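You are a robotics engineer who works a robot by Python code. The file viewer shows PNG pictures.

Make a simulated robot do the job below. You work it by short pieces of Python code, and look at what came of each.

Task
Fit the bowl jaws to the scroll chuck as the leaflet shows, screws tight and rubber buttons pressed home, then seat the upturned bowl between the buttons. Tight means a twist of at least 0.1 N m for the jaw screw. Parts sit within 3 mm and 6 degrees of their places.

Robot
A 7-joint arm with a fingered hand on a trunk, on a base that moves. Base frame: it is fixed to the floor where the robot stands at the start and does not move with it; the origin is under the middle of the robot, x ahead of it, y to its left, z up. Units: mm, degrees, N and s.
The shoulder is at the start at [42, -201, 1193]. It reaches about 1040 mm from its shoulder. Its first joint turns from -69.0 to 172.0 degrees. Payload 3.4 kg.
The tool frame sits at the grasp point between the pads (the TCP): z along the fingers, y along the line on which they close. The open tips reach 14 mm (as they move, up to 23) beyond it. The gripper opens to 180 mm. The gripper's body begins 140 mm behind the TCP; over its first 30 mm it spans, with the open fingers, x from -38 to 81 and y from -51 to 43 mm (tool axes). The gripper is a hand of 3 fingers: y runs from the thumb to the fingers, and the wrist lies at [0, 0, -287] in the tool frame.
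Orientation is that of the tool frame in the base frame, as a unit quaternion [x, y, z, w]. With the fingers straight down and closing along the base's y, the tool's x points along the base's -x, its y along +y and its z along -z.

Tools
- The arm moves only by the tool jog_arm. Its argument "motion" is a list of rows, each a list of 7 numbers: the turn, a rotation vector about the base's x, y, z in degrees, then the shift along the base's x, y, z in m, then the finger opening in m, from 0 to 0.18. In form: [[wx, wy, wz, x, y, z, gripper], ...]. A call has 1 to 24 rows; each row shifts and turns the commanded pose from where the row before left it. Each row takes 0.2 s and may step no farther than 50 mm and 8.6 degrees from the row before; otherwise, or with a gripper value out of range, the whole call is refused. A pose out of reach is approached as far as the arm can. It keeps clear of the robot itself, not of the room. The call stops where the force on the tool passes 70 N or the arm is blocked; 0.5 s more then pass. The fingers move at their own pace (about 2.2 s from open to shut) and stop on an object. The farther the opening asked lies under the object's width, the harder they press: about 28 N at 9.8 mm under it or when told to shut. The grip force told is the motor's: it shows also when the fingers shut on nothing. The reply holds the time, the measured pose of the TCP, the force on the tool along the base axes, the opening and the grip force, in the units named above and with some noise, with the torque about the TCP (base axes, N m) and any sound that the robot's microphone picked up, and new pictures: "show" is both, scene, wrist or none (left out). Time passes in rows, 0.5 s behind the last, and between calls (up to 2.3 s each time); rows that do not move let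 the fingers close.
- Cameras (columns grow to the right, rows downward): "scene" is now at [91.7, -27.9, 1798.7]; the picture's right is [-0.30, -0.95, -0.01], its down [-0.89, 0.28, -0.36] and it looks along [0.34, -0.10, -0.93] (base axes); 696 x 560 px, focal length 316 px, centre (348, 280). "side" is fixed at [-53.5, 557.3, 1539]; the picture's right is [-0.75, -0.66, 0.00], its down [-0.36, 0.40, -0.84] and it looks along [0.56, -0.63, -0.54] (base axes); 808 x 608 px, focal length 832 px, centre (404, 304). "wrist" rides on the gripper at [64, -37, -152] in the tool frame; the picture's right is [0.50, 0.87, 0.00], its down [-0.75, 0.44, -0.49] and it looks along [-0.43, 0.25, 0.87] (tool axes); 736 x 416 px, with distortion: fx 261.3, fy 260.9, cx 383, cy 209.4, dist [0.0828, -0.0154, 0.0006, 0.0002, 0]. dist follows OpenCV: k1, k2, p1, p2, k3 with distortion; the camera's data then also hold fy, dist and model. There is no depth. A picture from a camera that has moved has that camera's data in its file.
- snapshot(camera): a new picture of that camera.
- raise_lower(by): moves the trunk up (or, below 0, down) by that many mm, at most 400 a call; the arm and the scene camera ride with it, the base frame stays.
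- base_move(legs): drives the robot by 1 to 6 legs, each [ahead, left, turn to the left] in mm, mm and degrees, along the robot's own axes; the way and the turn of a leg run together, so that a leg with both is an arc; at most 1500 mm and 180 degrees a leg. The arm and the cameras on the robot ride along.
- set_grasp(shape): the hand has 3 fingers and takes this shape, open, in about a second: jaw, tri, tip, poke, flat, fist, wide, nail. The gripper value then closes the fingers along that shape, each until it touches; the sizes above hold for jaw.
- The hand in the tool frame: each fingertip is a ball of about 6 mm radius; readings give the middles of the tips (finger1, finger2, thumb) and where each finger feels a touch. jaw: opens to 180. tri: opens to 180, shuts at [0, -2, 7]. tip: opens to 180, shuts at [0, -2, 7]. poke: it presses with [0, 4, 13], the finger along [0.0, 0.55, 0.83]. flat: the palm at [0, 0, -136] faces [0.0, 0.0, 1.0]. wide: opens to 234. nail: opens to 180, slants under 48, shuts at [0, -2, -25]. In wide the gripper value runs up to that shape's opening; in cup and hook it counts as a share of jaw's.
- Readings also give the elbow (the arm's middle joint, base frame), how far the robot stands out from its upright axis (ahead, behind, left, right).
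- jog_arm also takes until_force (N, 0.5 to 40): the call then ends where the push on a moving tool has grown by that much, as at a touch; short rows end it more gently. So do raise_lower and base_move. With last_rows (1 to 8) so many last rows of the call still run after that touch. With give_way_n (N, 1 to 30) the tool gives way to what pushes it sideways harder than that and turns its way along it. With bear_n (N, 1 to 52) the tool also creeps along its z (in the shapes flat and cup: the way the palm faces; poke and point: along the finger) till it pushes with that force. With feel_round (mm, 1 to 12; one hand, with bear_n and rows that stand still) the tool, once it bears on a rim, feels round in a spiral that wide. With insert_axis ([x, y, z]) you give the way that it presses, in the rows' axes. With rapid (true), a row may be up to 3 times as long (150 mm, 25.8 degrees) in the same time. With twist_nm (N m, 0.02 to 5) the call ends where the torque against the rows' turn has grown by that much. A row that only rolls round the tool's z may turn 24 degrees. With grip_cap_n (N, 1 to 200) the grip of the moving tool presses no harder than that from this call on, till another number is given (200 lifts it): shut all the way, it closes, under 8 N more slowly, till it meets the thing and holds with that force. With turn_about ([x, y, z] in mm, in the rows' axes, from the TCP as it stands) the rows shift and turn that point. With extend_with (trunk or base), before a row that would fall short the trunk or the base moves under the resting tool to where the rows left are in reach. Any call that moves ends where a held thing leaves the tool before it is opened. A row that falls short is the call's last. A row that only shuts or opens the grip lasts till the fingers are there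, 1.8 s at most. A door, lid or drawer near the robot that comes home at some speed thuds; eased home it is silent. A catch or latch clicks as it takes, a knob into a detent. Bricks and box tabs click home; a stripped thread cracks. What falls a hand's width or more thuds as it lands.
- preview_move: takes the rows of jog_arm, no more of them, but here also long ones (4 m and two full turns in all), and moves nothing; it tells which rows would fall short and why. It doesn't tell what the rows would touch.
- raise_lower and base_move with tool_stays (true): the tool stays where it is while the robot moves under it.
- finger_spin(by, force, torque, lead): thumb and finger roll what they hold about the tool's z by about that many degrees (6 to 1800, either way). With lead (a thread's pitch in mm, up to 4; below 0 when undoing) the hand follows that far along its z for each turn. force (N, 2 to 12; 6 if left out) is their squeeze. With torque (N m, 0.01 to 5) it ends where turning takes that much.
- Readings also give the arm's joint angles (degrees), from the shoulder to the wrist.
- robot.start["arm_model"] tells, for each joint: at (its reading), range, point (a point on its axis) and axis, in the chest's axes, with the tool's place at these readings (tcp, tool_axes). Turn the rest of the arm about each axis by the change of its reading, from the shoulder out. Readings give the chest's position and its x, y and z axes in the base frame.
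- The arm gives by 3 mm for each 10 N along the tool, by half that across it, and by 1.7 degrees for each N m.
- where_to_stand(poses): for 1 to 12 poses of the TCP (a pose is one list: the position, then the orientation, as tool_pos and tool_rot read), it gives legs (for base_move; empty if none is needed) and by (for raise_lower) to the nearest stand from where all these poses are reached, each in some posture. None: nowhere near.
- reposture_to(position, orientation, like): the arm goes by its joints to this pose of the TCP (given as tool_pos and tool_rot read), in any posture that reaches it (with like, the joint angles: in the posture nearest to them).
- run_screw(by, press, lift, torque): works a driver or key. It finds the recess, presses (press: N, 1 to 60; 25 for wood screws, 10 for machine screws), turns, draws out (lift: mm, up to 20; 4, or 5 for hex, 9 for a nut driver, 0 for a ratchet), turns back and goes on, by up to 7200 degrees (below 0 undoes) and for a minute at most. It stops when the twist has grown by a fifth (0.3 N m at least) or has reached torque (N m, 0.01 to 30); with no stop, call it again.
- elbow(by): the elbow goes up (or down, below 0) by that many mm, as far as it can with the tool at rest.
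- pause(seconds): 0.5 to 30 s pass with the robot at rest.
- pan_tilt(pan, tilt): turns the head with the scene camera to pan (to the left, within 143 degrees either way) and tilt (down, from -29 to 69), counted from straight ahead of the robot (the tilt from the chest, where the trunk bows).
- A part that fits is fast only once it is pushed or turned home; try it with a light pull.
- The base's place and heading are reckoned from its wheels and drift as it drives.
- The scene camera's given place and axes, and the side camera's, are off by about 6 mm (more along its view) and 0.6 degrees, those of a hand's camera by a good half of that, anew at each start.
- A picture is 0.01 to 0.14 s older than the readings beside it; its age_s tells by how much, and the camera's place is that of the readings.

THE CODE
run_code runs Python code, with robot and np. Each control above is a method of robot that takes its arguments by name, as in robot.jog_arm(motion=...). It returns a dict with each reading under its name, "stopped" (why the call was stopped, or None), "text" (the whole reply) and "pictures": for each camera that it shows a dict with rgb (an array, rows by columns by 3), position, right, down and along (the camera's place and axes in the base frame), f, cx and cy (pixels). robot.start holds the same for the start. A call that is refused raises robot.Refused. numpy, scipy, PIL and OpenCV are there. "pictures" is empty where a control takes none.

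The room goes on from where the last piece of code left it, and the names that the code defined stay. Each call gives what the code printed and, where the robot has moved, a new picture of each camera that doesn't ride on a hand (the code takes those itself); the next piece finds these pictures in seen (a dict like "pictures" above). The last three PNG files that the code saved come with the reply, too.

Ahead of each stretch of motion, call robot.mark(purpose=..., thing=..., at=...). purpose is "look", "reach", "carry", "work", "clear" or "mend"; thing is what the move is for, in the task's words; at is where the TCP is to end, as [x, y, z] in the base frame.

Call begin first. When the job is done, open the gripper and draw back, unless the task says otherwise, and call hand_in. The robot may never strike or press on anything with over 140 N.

Request:
begin()

```text
The code runs in /workdir/runs/start0.
clock: 0.0
tool_pos: [305.2, -426.8, 1225.5]
tool_rot: [0.0, 1.0, 0.001, -0.001]
contact_force: [0.2, 0.1, 1.1]
wrist_torque: [-0.03, 0.0, -0.02]
opening: 179.9
finger_force: 0.0
shape: jaw
fingertips: [[82.1, 48.5, 6.6], [-83.0, 48.0, 7.0], [0.7, -95.7, 7.5]]
joint angles: [26.9, 117.0, 6.4, 102.8, -56.7, 111.8, 105.2]
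elbow: [1.5, -544.6, 1368.2]
trunk travel left (down, up): [-300.0, 242.0]
robot x, y, heading: [3.0, -1.6, -0.2]
stands out: [398.0, 261.0, 241.0, 628.0]
chest position: [22.9, -6.4, 1193.5]
chest axes: [[0.9973, 0.0004, -0.0734], [0.0, 1.0, 0.0058], [0.0734, -0.0058, 0.9973]]
head pan, tilt: [-17.4, 68.8]
at 0 s; pictures: scene, side
```

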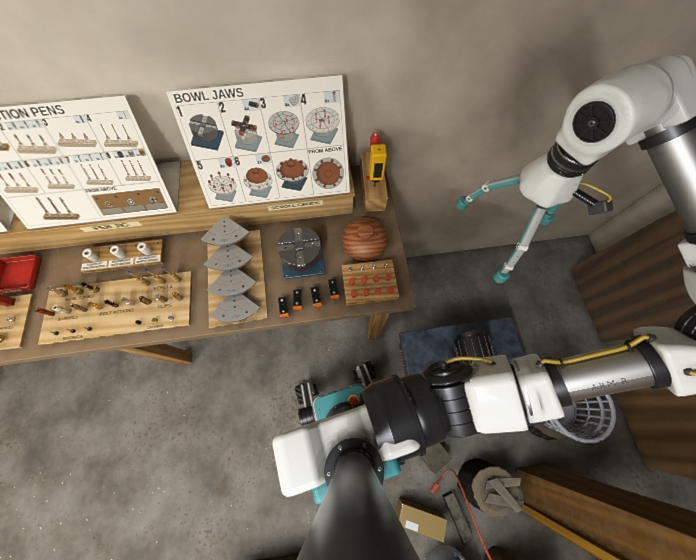

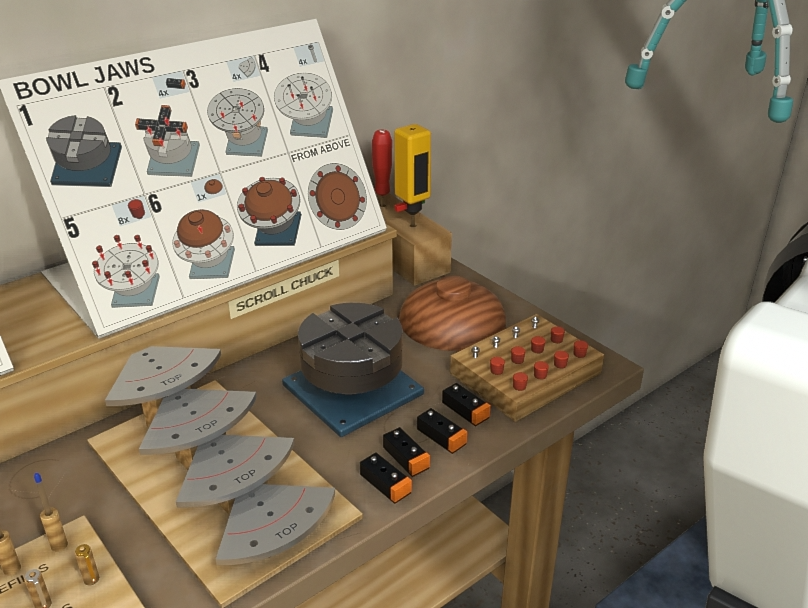

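```python
from PIL import Image
import cv2
print(robot.start.keys())
for k,v in robot.start.items():
    if k not in('pictures','text'): print(k,v)
P=robot.start['pictures']
for c in P: print(c,{k:v for k,v in P[c].items() if k!='rgb'})
def crop(pic,box,s,name):
    im=Image.fromarray(pic['rgb'] if isinstance(pic,dict) else pic).crop(box)
    im=im.resize((int(im.width*s),int(im.height*s)),Image.LANCZOS); im.save(name); return im
crop(P['side'],(0,10,400,340),3.5,'a.png')
crop(P['side'],(260,100,660,520),3,'b.png')
crop(P['scene'],(160,60,420,340),4.5,'c.png')
```

```text
dict_keys(['stopped', 'text', 'clock', 'tool_pos', 'tool_rot', 'contact_force', 'wrist_torque', 'opening', 'finger_force', 'shape', 'fingertips', 'joint angles', 'elbow', 'trunk travel left (down, up)', 'robot x, y, heading', 'stands out', 'chest position', 'chest axes', 'head pan, tilt', 'pictures', 'arm_model'])
stopped None
clock 0.0
tool_pos [305.2, -426.8, 1225.5]
tool_rot [0.0, 1.0, 0.001, -0.001]
contact_force [0.2, 0.1, 1.1]
wrist_torque [-0.03, 0.0, -0.02]
opening 179.9
finger_force 0.0
shape jaw
fingertips [[82.1, 48.5, 6.6], [-83.0, 48.0, 7.0], [0.7, -95.7, 7.5]]
joint angles [26.9, 117.0, 6.4, 102.8, -56.7, 111.8, 105.2]
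elbow [1.5, -544.6, 1368.2]
trunk travel left (down, up) [-300.0, 242.0]
robot x, y, heading [3.0, -1.6, -0.2]
stands out [398.0, 261.0, 241.0, 628.0]
chest position [22.9, -6.4, 1193.5]
chest axes [[0.9973, 0.0004, -0.0734], [0.0, 1.0, 0.0058], [0.0734, -0.0058, 0.9973]]
head pan, tilt [-17.4, 68.8]
arm_model {'at': [26.86, 117.01, 6.36, 102.76, -56.71, 111.84, 105.24], 'range': [[-66.0, 170.0], [-23.0, 147.0], [-147.0, 147.0], [2.0, 144.0], [-164.0, 164.0], [-115.0, 115.0], [-172.0, 172.0]], 'point': [[18.3, -119.1, 1.2], [18.2, -194.0, 1.6], [-5.6, -296.6, 49.0], [-34.1, -534.2, 176.7], [63.9, -533.4, 242.7], [255.7, -409.5, 345.6], [259.8, -410.1, 290.7]], 'axis': [[-0.0004, -1.0, 0.0058], [-0.8915, -0.0023, -0.453], [-0.2061, -0.8884, 0.4101], [-0.4996, 0.4559, 0.7365], [0.8661, 0.248, 0.434], [-0.2615, 0.9648, -0.0294], [0.0733, -0.0105, -0.9973]], 'slides': [False, False, False, False, False, False, False], 'tcp': [276.8, -412.5, 59.2], 'tool_axes': [[-0.9973, -0.0001, -0.0733], [0.0007, 0.9999, -0.0104], [0.0733, -0.0105, -0.9973]]}
scene {'position': array([  91.7,  -27.9, 1798.7]), 'right': array([-0.299 , -0.9543, -0.0051]), 'down': array([-0.8899,  0.2807, -0.3595]), 'along': array([ 0.3445, -0.1029, -0.9331]), 'f': 316.5, 'cx': 348.0, 'cy': 280.0, 'age_s': 0.026}
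wrist {'position': array([ 241.6, -464.4, 1378. ]), 'right': array([-0.5009,  0.8656,  0.0011]), 'down': array([0.754 , 0.4356, 0.4917]), 'along': array([ 0.425 ,  0.2471, -0.8708]), 'f': 261.3, 'cx': 383.0, 'cy': 209.4, 'fy': 260.9, 'dist': array([ 0.0828, -0.0154,  0.0006,  0.0002,  0.    ]), 'model': 'radial', 'age_s': 0.025}
side {'position': array([ -53.5,  557.3, 1539. ]), 'right': array([-0.7502, -0.6612,  0.    ]), 'down': array([-0.3569,  0.4049, -0.8418]), 'along': array([ 0.5566, -0.6316, -0.5397]), 'f': 832.1, 'cx': 404.0, 'cy': 304.0, 'age_s': 0.086}
at 0 s; pictures: a.png, b.png, c.png
```

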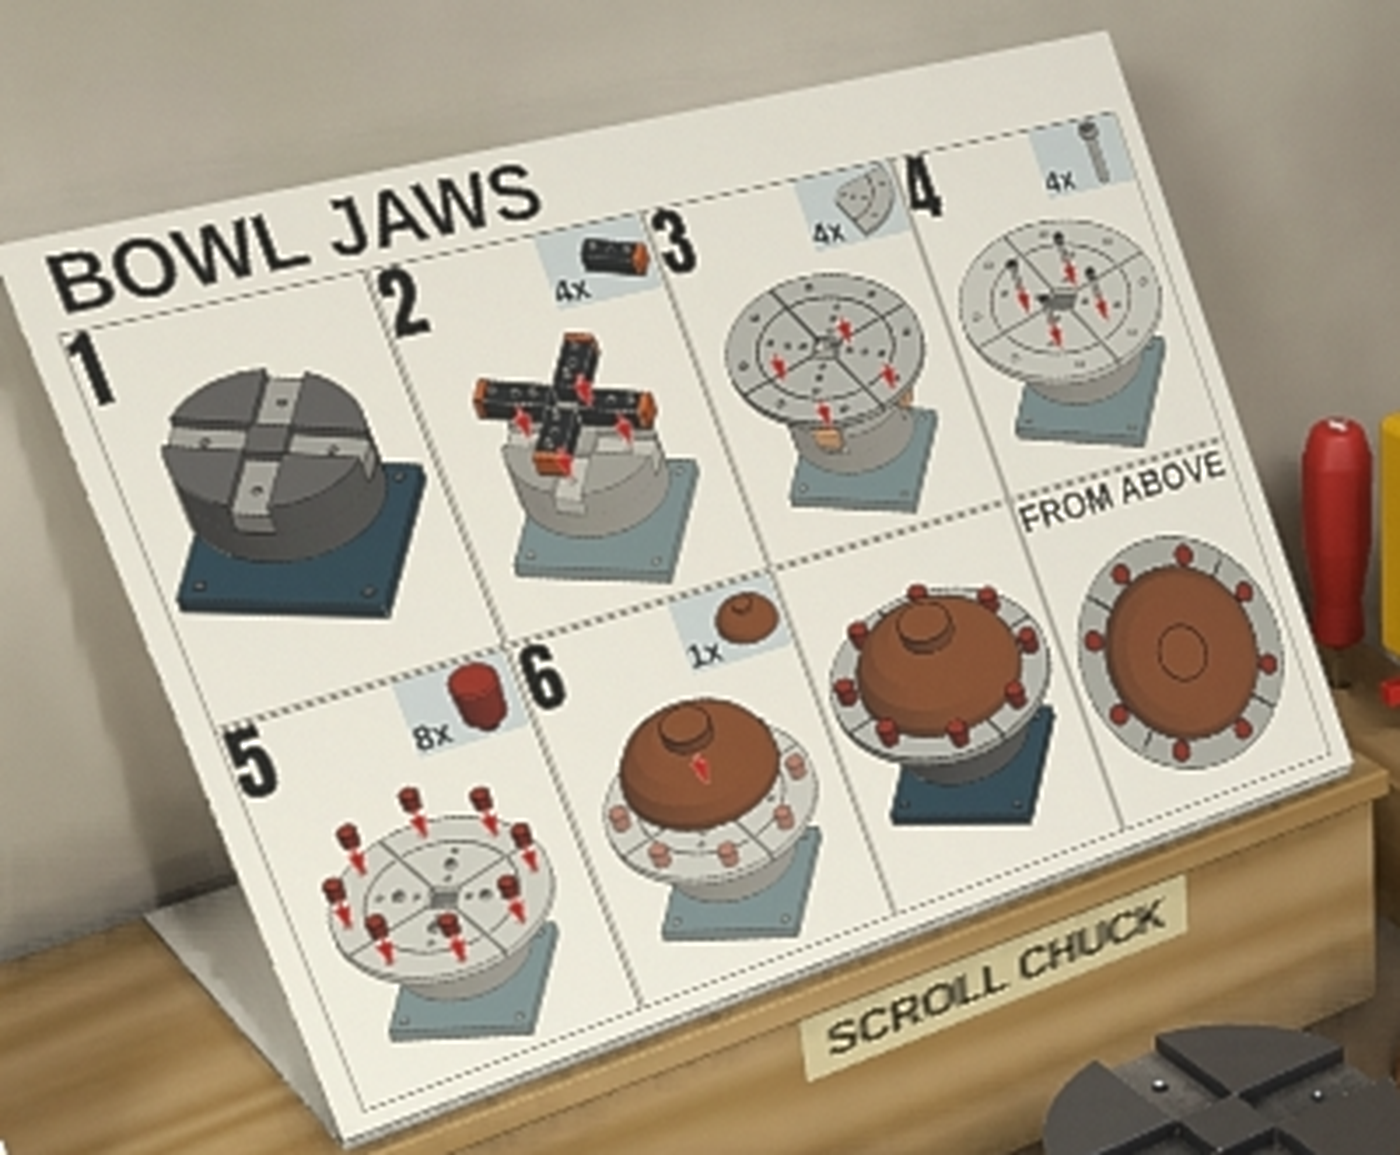

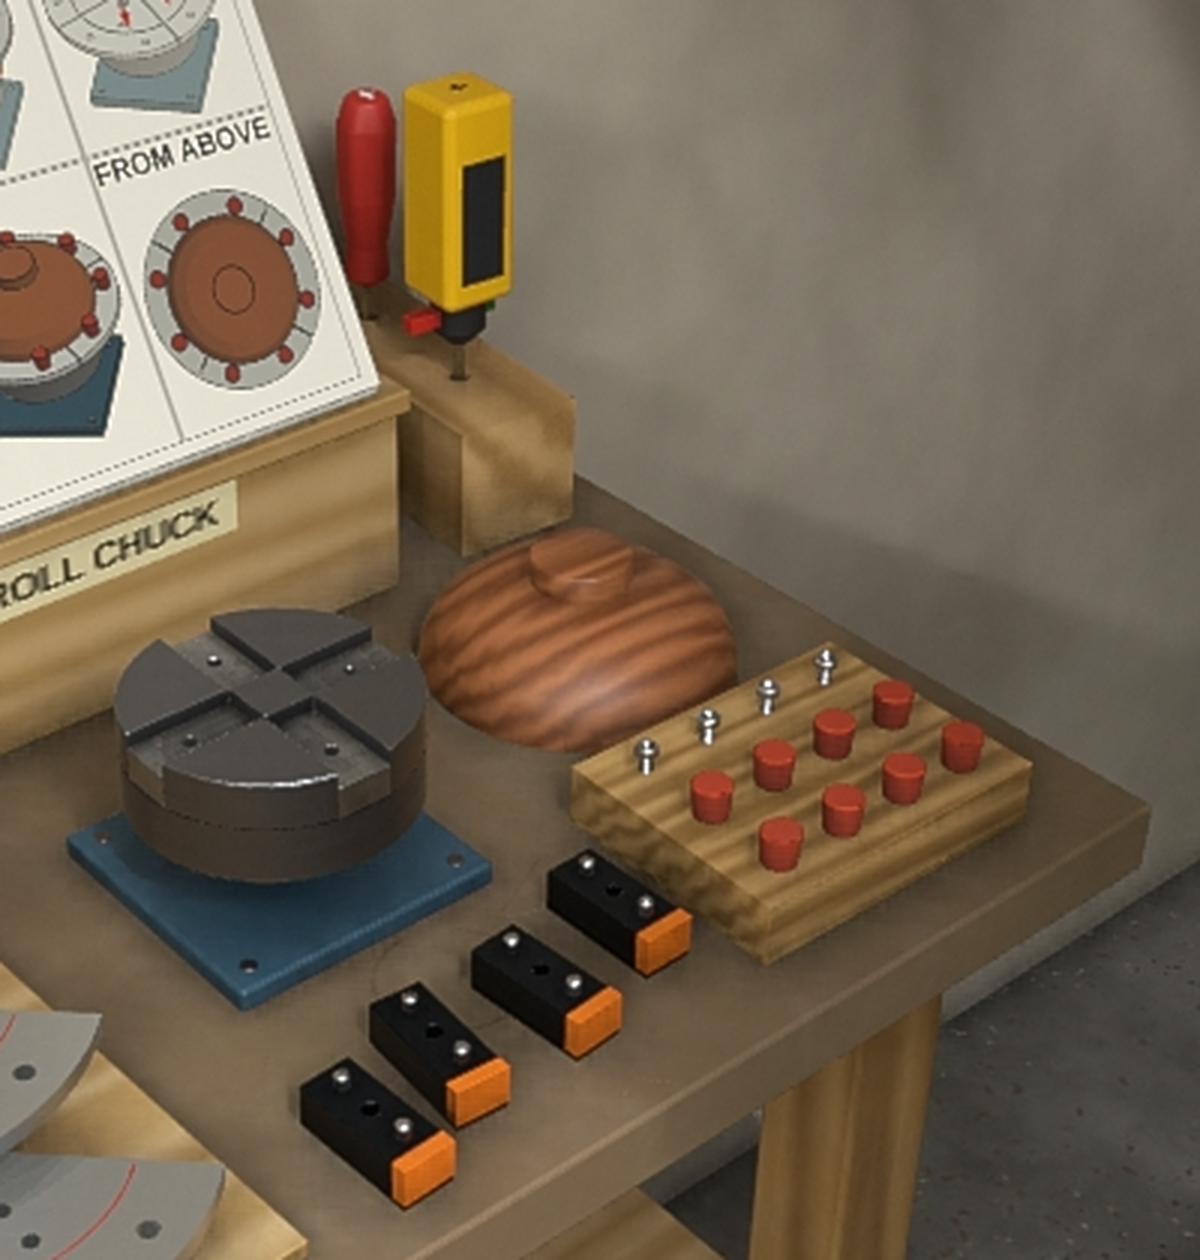

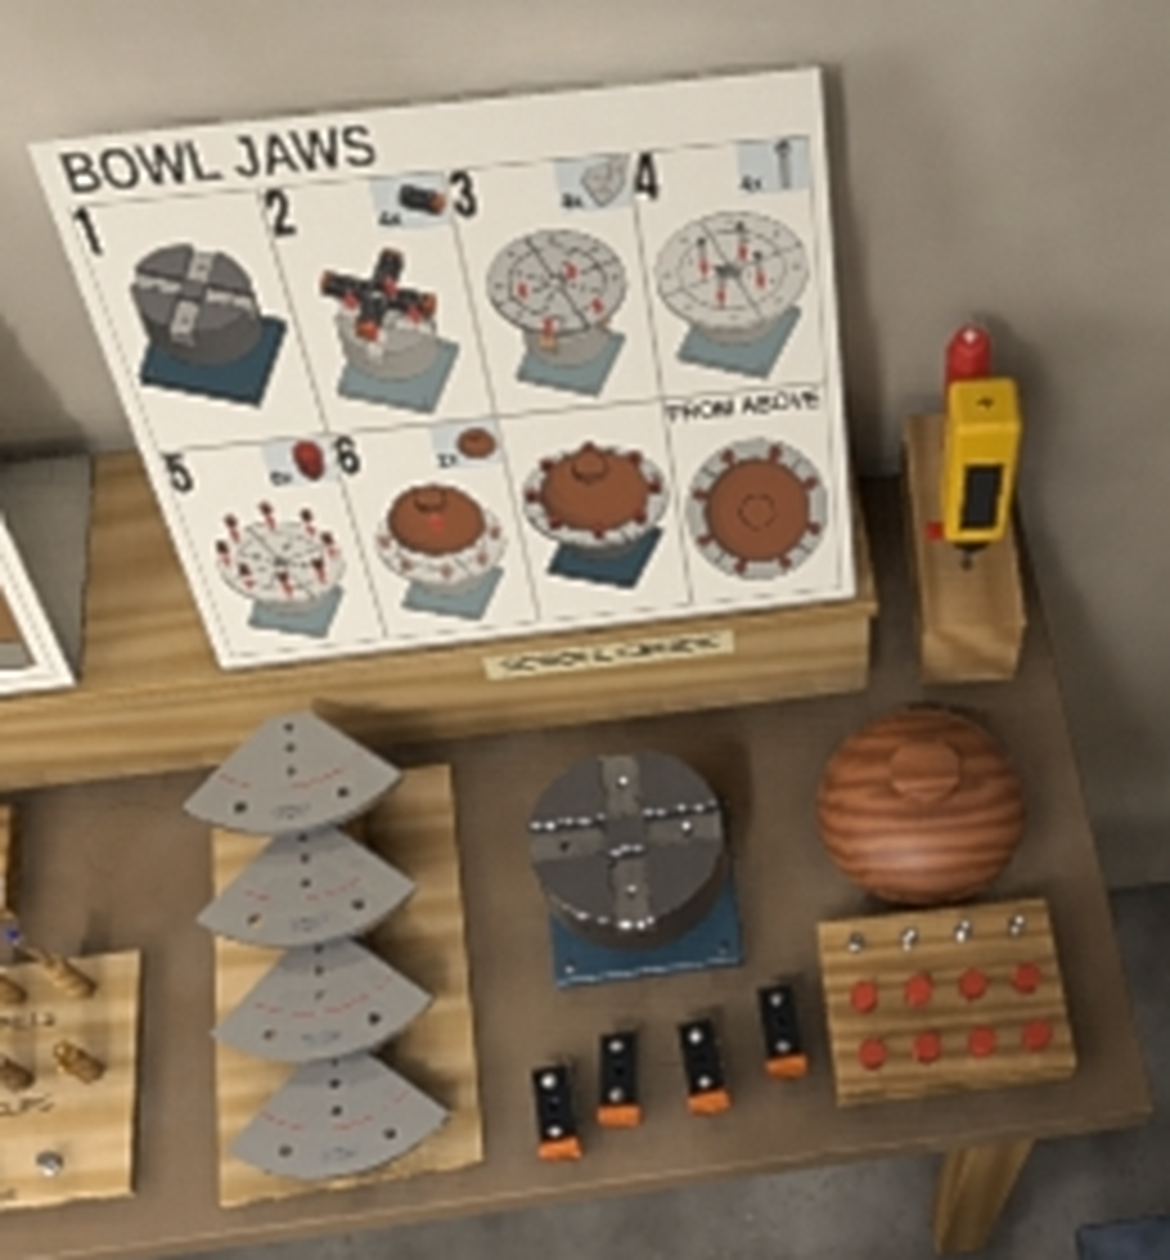

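```python
def snap(cam,n=1):
    acc=None
    for i in range(n):
        r=robot.snapshot(camera=cam)
        p=r['pictures'][cam]
        a=p['rgb'].astype(np.float32)
        acc=a if acc is None else acc+a
    p=dict(p); p['rgb']=np.clip(acc/n+0.5,0,255).astype(np.uint8)
    return p
S0=snap('side',8); C0=snap('scene',8); W0=snap('wrist',2)
r=robot.snapshot(camera='side'); print(r['text'])
crop(S0,(80,320,380,608),4.5,'a.png')
crop(S0,(270,280,520,510),5.5,'b.png')
crop(W0,(0,0,736,416),2,'c.png')
```

```text
taken
at 0 s; pictures: a.png, b.png, c.png
```

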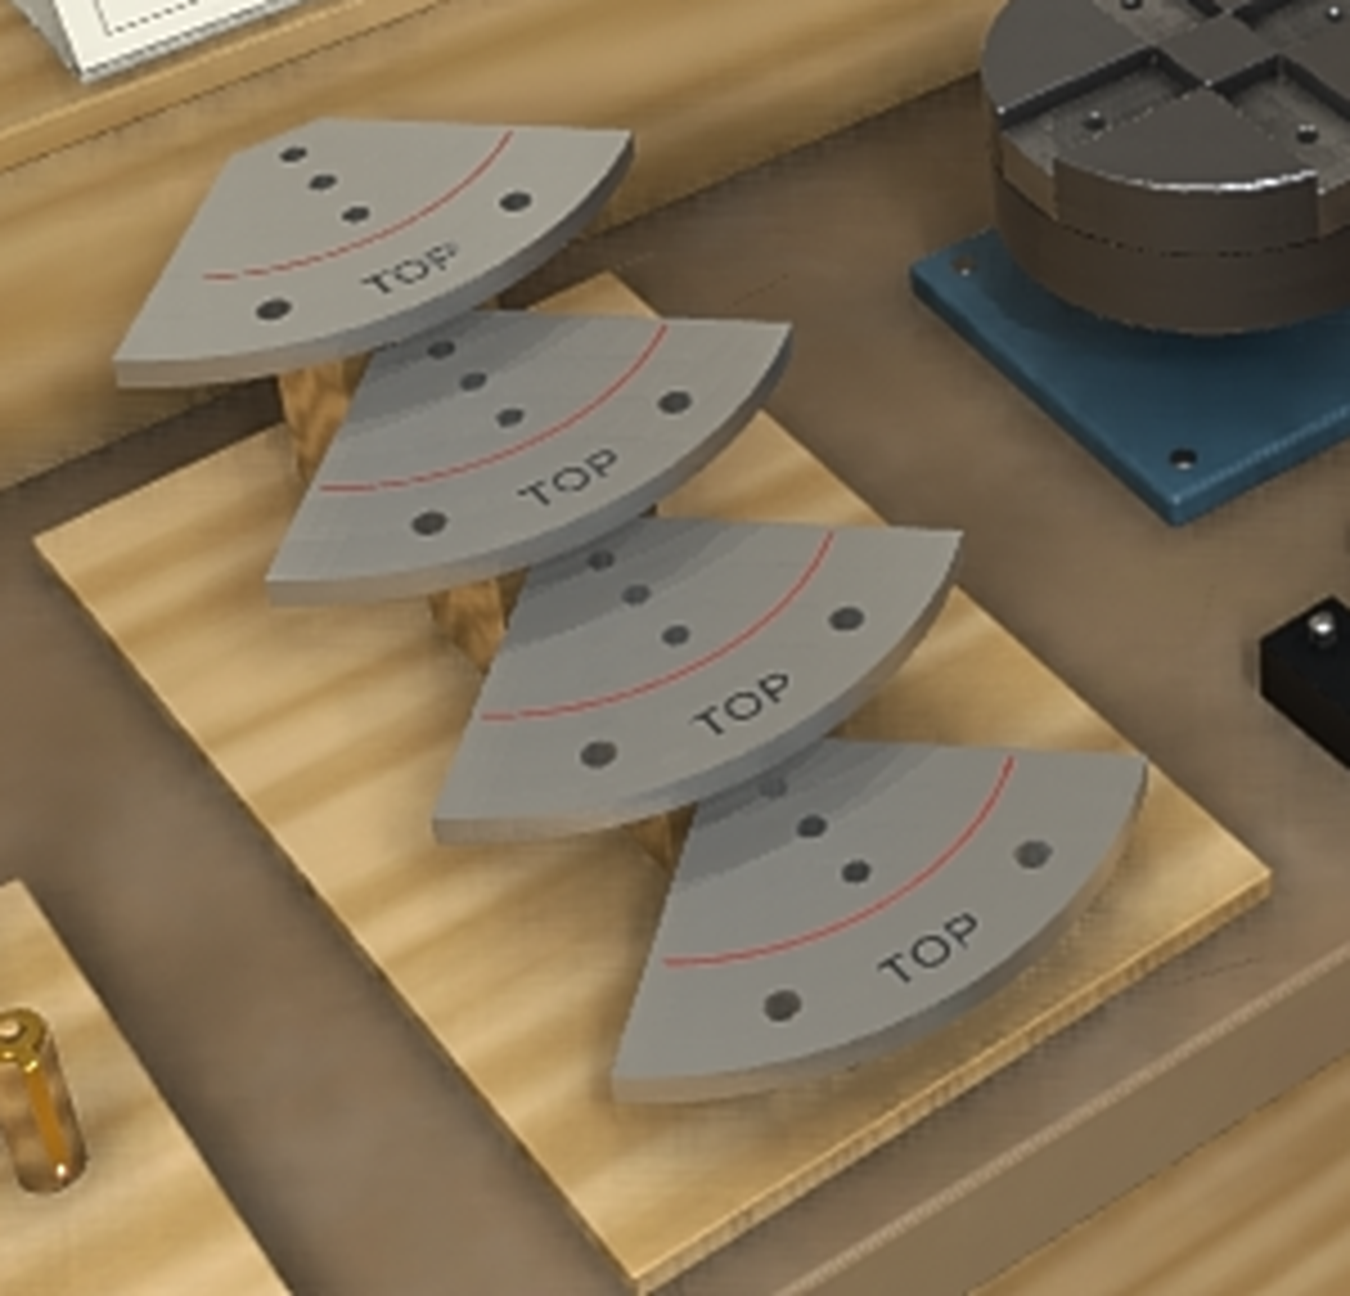

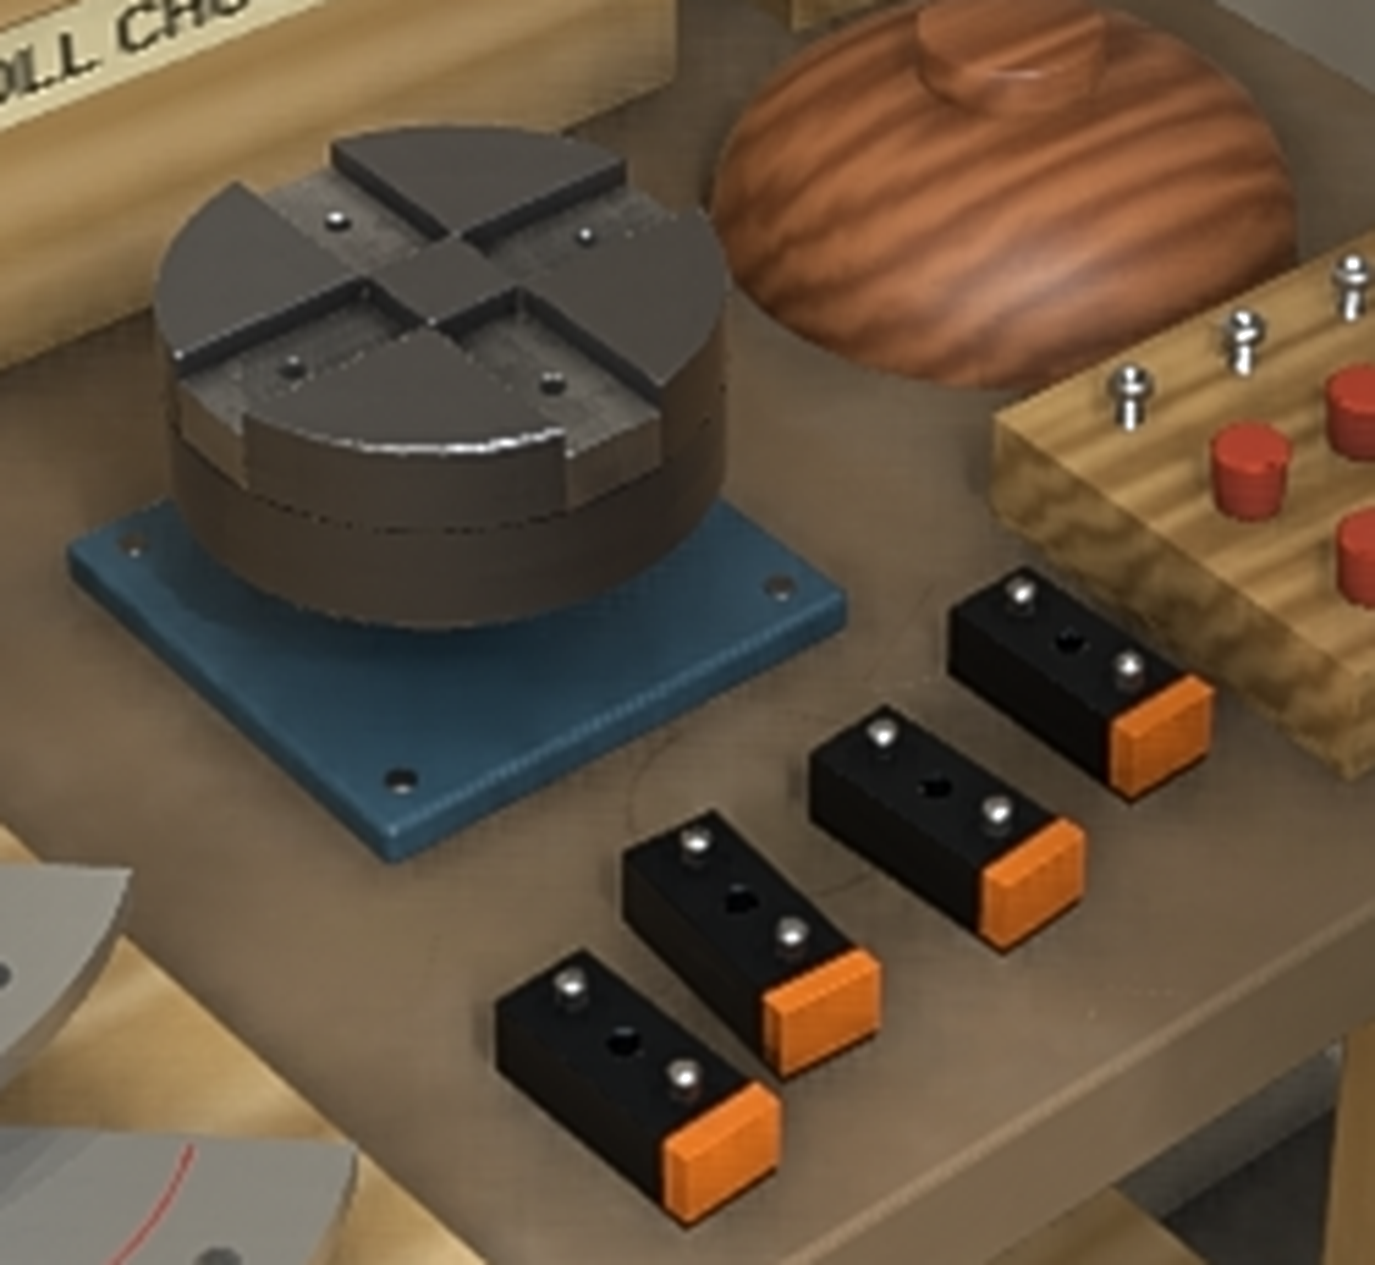

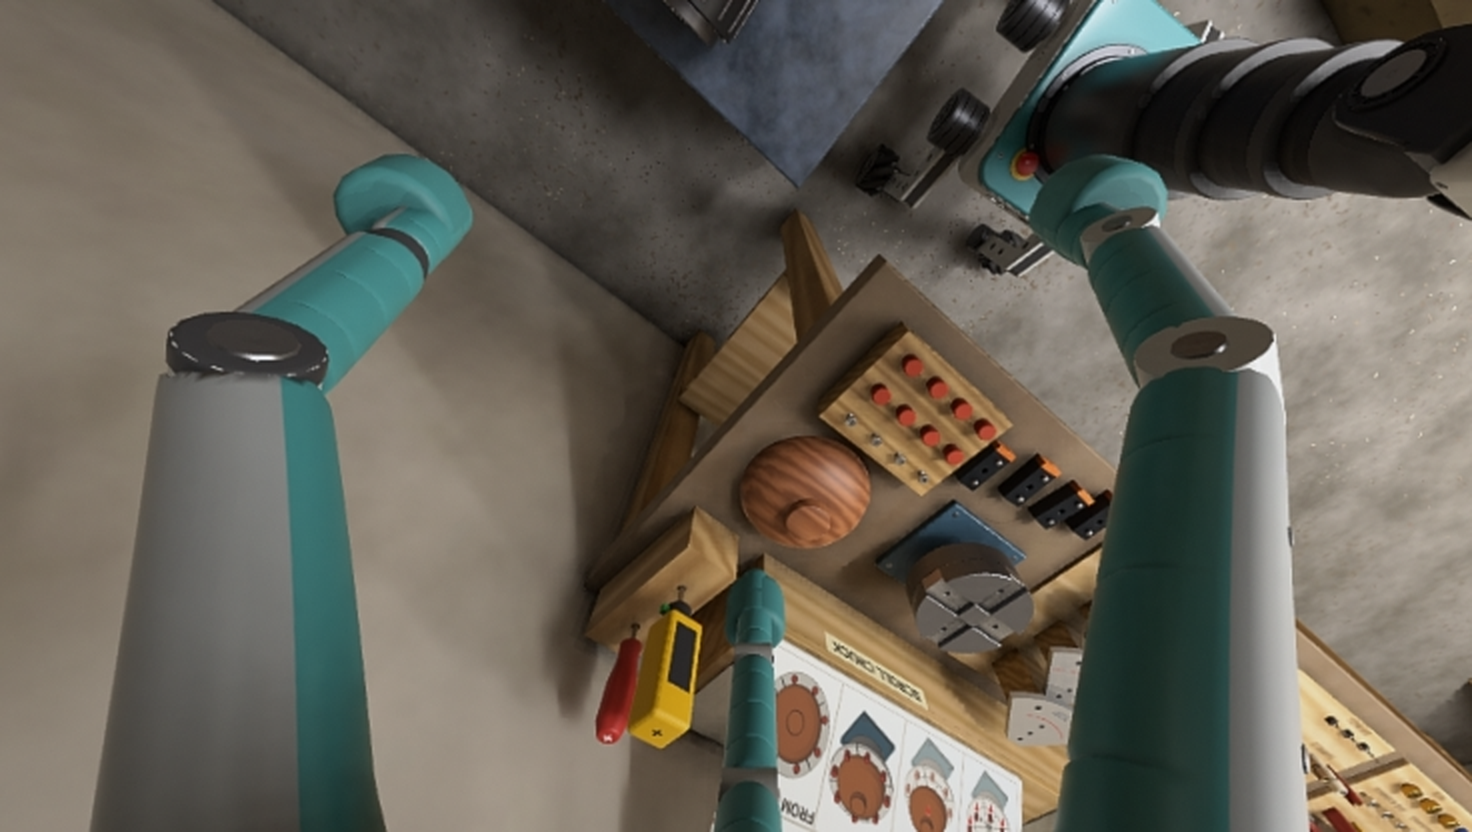

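```python
crop(S0,(100,30,350,190),6,'a.png')
crop(S0,(60,140,400,330),4.5,'b.png')
crop(C0,(190,205,410,335),7,'c.png')
```

```text
at 0 s; pictures: a.png, b.png, c.png
```

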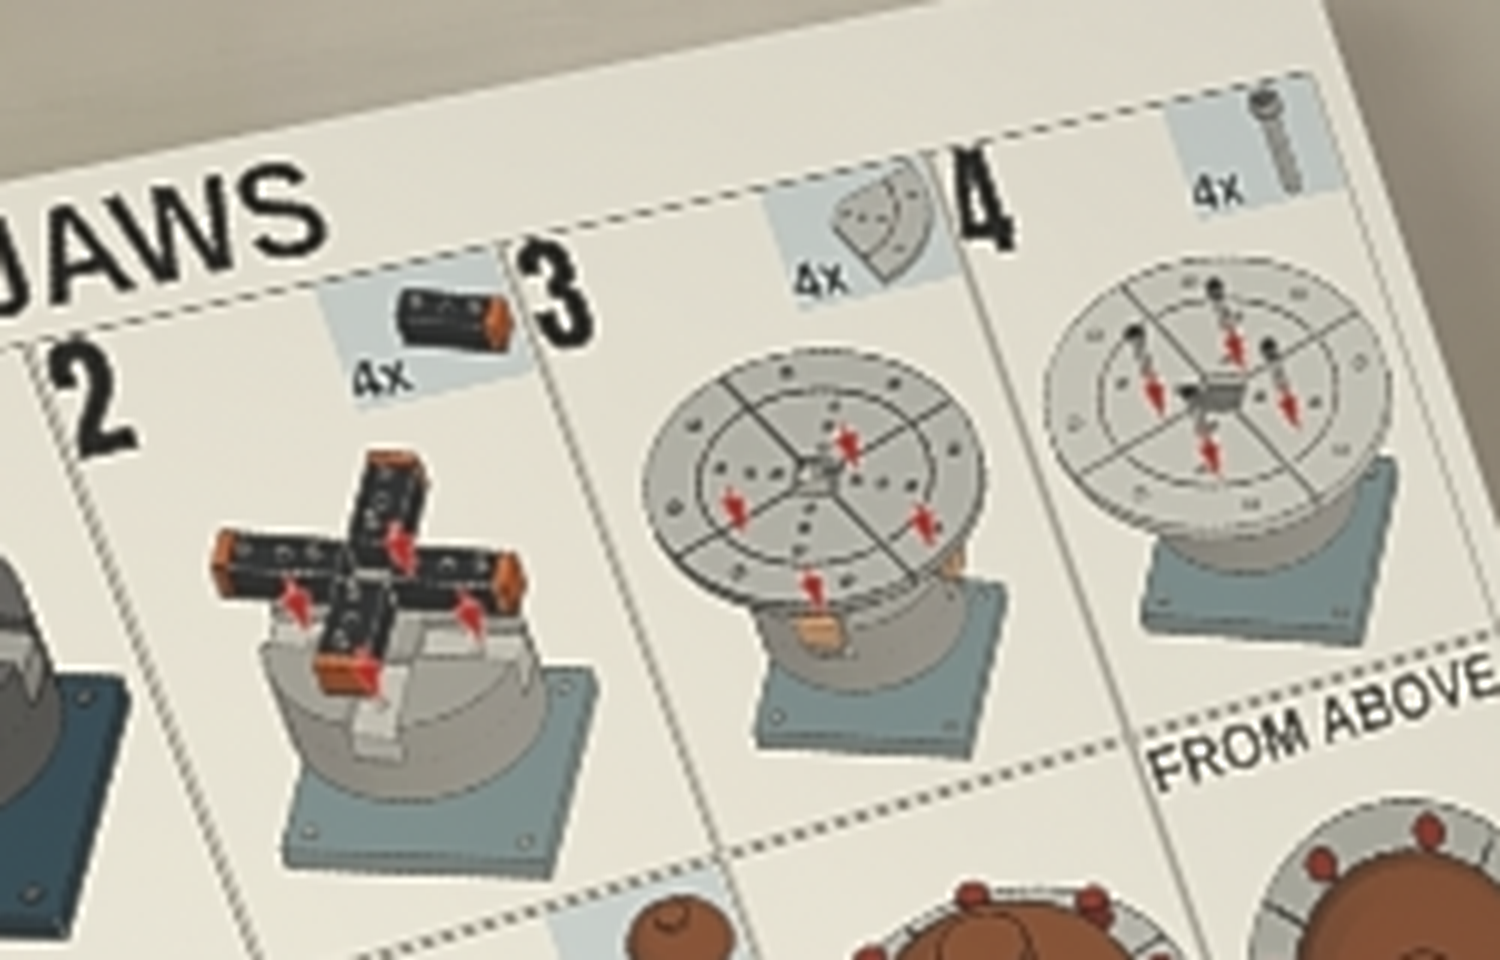

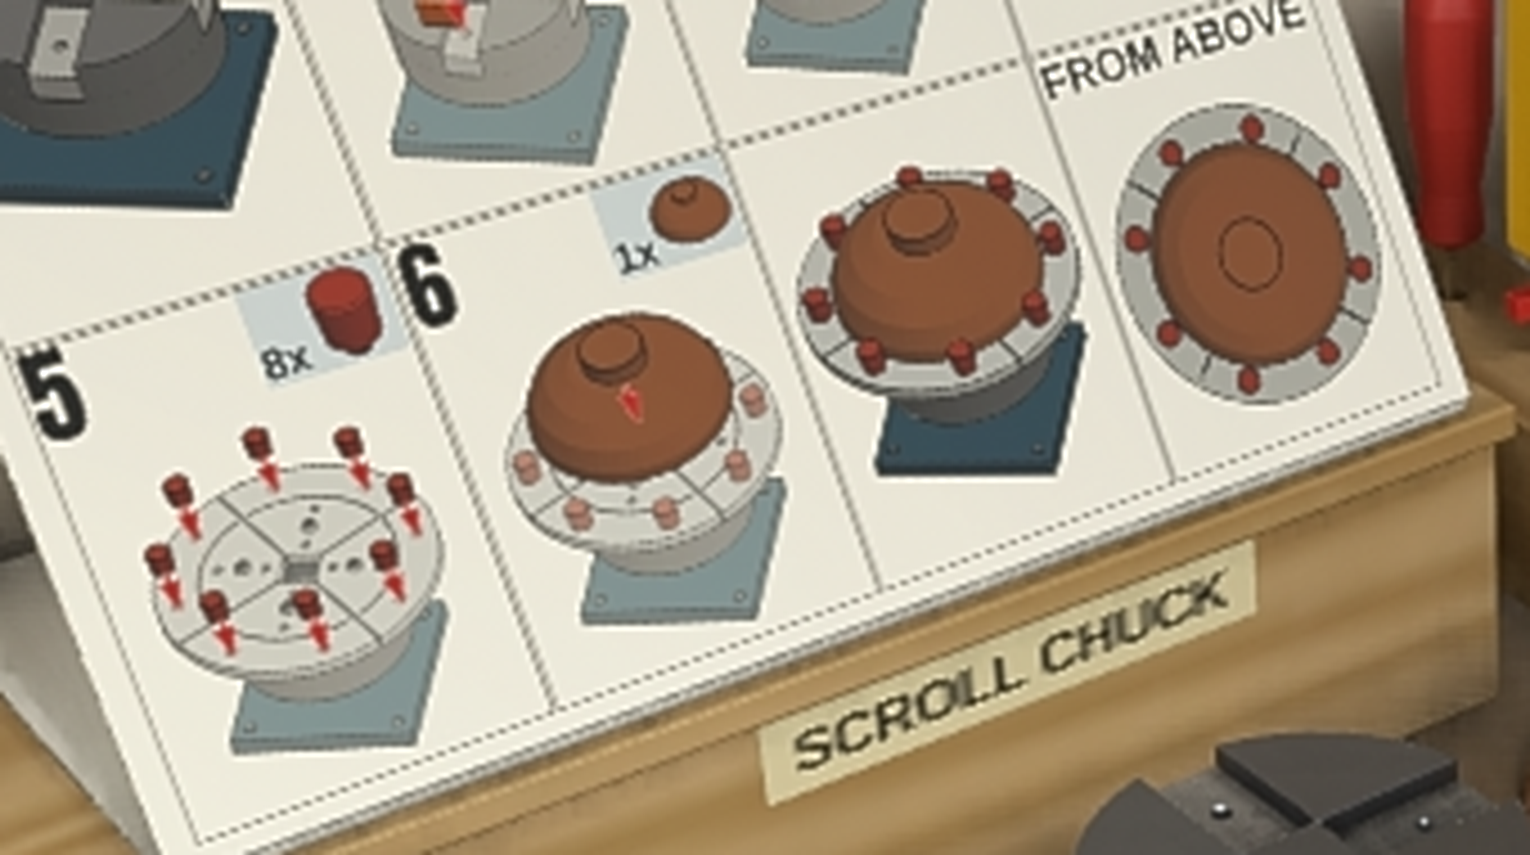

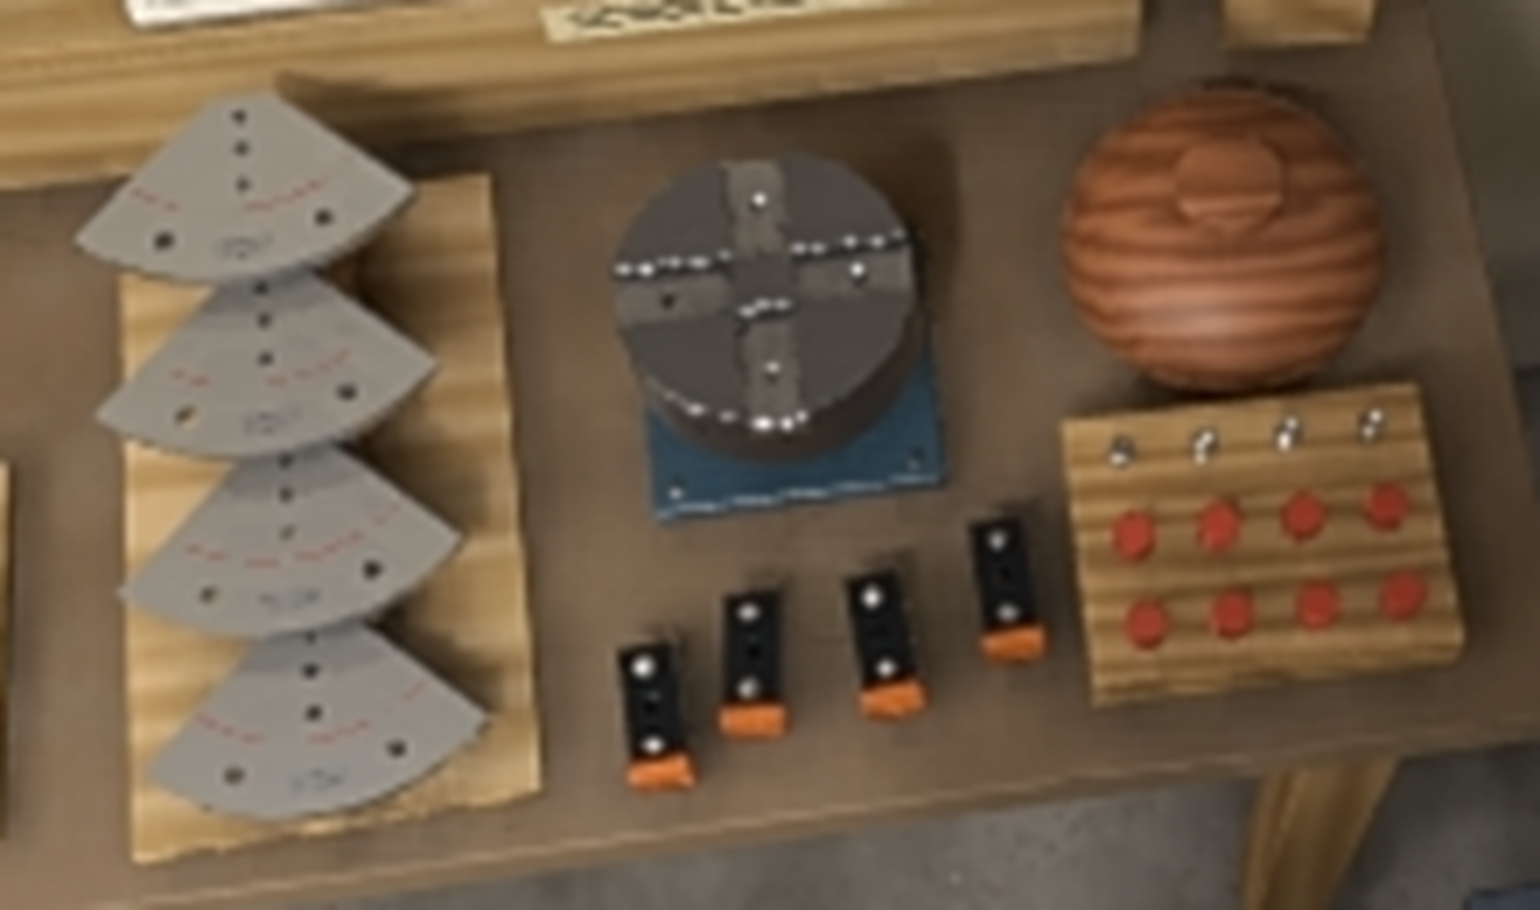

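```python
from scipy.spatial.transform import Rotation as R
from scipy.optimize import least_squares
np.set_printoptions(precision=2,suppress=True,linewidth=160)
def camR(p):
    M=np.array([p['right'],p['down'],p['along']],float)
    u,s,vt=np.linalg.svd(M); return u@vt
def ray(p,uv):
    if p.get('dist') is not None:
        K=np.array([[p['f'],0,p['cx']],[0,p['fy'],p['cy']],[0,0,1]])
        n=cv2.undistortPointsIter(np.array([[uv]],float),K,np.array(p['dist'],float),None,None,(cv2.TERM_CRITERIA_COUNT,50,0))[0,0]
    else: n=np.array([(uv[0]-p['cx'])/p['f'],(uv[1]-p['cy'])/p['f']])
    d=camR(p).T@np.array([n[0],n[1],1.]); return np.array(p['position'],float),d/np.linalg.norm(d)
def proj(p,X):
    X=np.array(X,float); c=(X-p['position'])@camR(p).T
    x=c[...,0]/c[...,2]; y=c[...,1]/c[...,2]
    if p.get('dist') is not None:
        k1,k2,p1,p2,k3=p['dist']; r2=x*x+y*y; g=1+k1*r2+k2*r2*r2+k3*r2**3
        x,y=x*g+2*p1*x*y+p2*(r2+2*x*x), y*g+p1*(r2+2*y*y)+2*p2*x*y
    return np.stack([p['f']*x+p['cx'],p.get('fy',p['f'])*y+p['cy']],-1)
def tri(obs):
    A=np.zeros((3,3));b=np.zeros(3);rs=[]
    for p,uv in obs:
        o,d=ray(p,uv);M=np.eye(3)-np.outer(d,d);A+=M;b+=M@o;rs.append((o,M))
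    X=np.linalg.solve(A,b); return X,[round(float(np.linalg.norm(M@(X-o))),1) for o,M in rs]
def onz(p,uv,z):
    o,d=ray(p,uv); return o+d*(z-o[2])/d[2]
def U(x0,y0,s): return lambda X,Y:(x0+X/s,y0+Y/s)
sa=U(80,320,4.5); sb=U(270,280,5.5); sc=U(190,205,7); s3=U(260,100,3); c45=U(160,60,4.5)
pts={}
def add(n,a,b): pts[n]={'side':a,'scene':b}
for n,a,b in [('A',[(293,154),(322,182),(356,214),(273,309),(515,201)],[(239,117),(241,148),(243,184),(164,240),(323,217)]),
 ('B',[(441,349),(473,381),(510,416),(429,522),(675,401)],[(262,288),(264,320),(265,358),(184,414),(347,391)]),
 ('C',[(601,559),(636,594),(675,635),(598,753),(847,618)],[(285,461),(286,494),(287,532),(208,595),(372,569)]),
 ('D',[(773,787),(811,826),(856,871),(782,1005),(1033,854)],[(310,638),(311,670),(313,712),(234,775),(397,748)])]:
    for i in range(5): add(n+str(i),sa(*a[i]),sc(*b[i]))
for n,a,b in [('hF',(337,222),(758,199)),('hR',(586,237),(857,271)),('hN',(552,384),(772,369)),('hL',(292,370),(668,301)),
 ('c1i',(570,986),(644,666)),('c1o',(684,1076),(653,744)),('c2i',(696,843),(748,611)),('c2o',(791,935),(748,688)),
 ('c3i',(883,734),(872,597)),('c3o',(997,811),(885,667)),('c4i',(1022,592),(997,540)),('c4o',(1128,665),(1008,612)),
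 ('bL',(401,779),(677,493)),('bR',(780,587),(916,459))]:
    add(n,sb(*a),sc(*b))
for n,a,b in [('s1',(646,748),(1122,447)),('s2',(708,718),(1206,438)),('s3',(768,688),(1290,428)),('s4',(826,659),(1374,418)),
 ('u1',(712,786),(1134,532)),('u2',(774,753),(1219,522)),('u3',(834,722),(1303,512)),('u4',(893,693),(1387,502)),
 ('u5',(781,831),(1147,620)),('u6',(843,797),(1232,610)),('u7',(904,766),(1317,600)),('u8',(962,735),(1403,591)),('knob',(582,553),(1229,180))]:
    add(n,s3(*a),sc(*b))
add('edtop',s3(459,87),c45(986,402)); add('rdtop',s3(367,95),c45(970,337)); add('edhole',s3(459,378),c45(967,565))
add('tabcorner',s3(1150,805),c45(1152,1108))
for n,v in pts.items():
    X,e=tri([(S0,v['side']),(C0,v['scene'])]); v['X']=X; print(n,X,e)
```

```text
A0 [679.75 177.17 979.69] [3.7, 3.7]
A1 [664.64 178.95 979.26] [3.7, 3.7]
A2 [647.11 181.05 979.15] [3.8, 3.8]
A3 [629.97 216.62 979.57] [4.0, 4.0]
A4 [621.43 151.77 979.26] [3.5, 3.5]
B0 [607.98 186.75 960.37] [3.4, 3.4]
B1 [592.95 188.56 959.74] [3.5, 3.5]
B2 [574.88 190.99 960.35] [3.5, 3.5]
B3 [558.36 226.66 960.99] [4.3, 4.3]
B4 [549.89 161.21 959.98] [3.4, 3.4]
C0 [536.36 196.3  941.29] [3.1, 3.1]
C1 [521.12 198.34 941.2 ] [3.4, 3.4]
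C2 [504.04 200.85 940.91] [3.6, 3.6]
C3 [485.99 236.31 942.01] [3.4, 3.4]
C4 [478.23 170.75 940.44] [2.9, 2.9]
D0 [464.82 205.72 921.63] [2.4, 2.4]
D1 [450.43 207.6  921.11] [3.0, 3.0]
D2 [432.25 209.98 921.48] [2.8, 2.8]
D3 [415.33 245.29 921.58] [3.0, 3.0]
D4 [407.26 180.23 920.49] [2.7, 2.7]
hF [581.93 -23.76 967.98] [3.0, 3.0]
hR [535.03 -55.07 969.12] [3.4, 3.4]
hN [502.36  -9.73 968.64] [3.1, 3.1]
hL [545.97  24.13 969.54] [2.5, 2.5]
c1i [415.71  77.34 909.98] [1.9, 1.9]
c1o [381.53  81.48 910.63] [1.8, 1.8]
c2i [425.73  29.54 909.98] [2.5, 2.5]
c2o [392.66  37.85 910.45] [2.3, 2.3]
c3i [417.07 -21.74 910.56] [1.2, 1.2]
c3o [384.91 -19.02 909.95] [1.9, 1.9]
c4i [425.97 -79.79 909.62] [1.5, 1.5]
c4o [393.19 -75.06 909.65] [1.5, 1.5]
bL [493.04  46.97 899.51] [1.5, 1.5]
bR [477.46 -57.34 897.68] [1.8, 1.8]
s1 [ 444.95 -142.17  924.17] [1.7, 1.7]
s2 [ 438.51 -177.83  923.65] [1.5, 1.5]
s3 [ 432.26 -213.73  923.53] [1.4, 1.4]
s4 [ 426.03 -249.77  923.35] [1.3, 1.3]
u1 [ 405.26 -134.7   927.77] [1.4, 1.4]
u2 [ 398.9  -170.07  928.11] [1.2, 1.2]
u3 [ 392.52 -205.24  928.26] [1.1, 1.1]
u4 [ 386.02 -240.68  927.95] [1.4, 1.4]
u5 [ 366.39 -127.9   928.29] [1.3, 1.3]
u6 [ 359.97 -162.74  928.69] [1.2, 1.2]
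u7 [ 353.46 -197.93  928.18] [1.4, 1.4]
u8 [ 346.88 -233.3   927.92] [1.1, 1.1]
knob [ 544.48 -223.    943.41] [1.8, 1.8]
edtop [ 689.58 -303.08 1108.45] [1.7, 1.7]
rdtop [ 768.75 -322.96 1079.11] [2.4, 2.4]
edhole [ 687.43 -302.01  954.11] [1.7, 1.7]
tabcorner [ 286.6  -298.19  884.32] [1.0, 1.0]
at 0 s; pictures: none, as the robot has not moved
```

```python
crop(S0,(600,0,808,140),6,'a.png')
a=crop(S0,(360,110,470,300),6,'b.png'); b=crop(W0,(285,240,385,385),7.8,'b.png'); c=crop(C0,(355,120,400,220),11,'b.png')
im=Image.new('RGB',(a.width+b.width+c.width,1140)); im.paste(a,(0,0)); im.paste(b,(a.width,0)); im.paste(c,(a.width+b.width,0)); im.save('b.png')
crop(C0,(440,120,640,300),6,'c.png')
R0=R.from_quat([0,1,0,0])
def yawq(deg): return (R.from_euler('z',deg,degrees=True)*R0)
def pose(p,yaw): return list(map(float,p))+list(map(float,yawq(yaw).as_quat()))
print(robot.where_to_stand(poses=[pose([650,181,1030],83),pose([650,181,980],83),pose([690,-303,1180],-10),pose([541,-16,1000],-10),pose([350,-230,925],-10)])['text'])
```

```text
legs: [[75.0, 75.0, 0.0], [0.0, 0.0, 15.0]]
by: 100.0
at 0 s; pictures: scene, side, a.png, b.png, c.png
```

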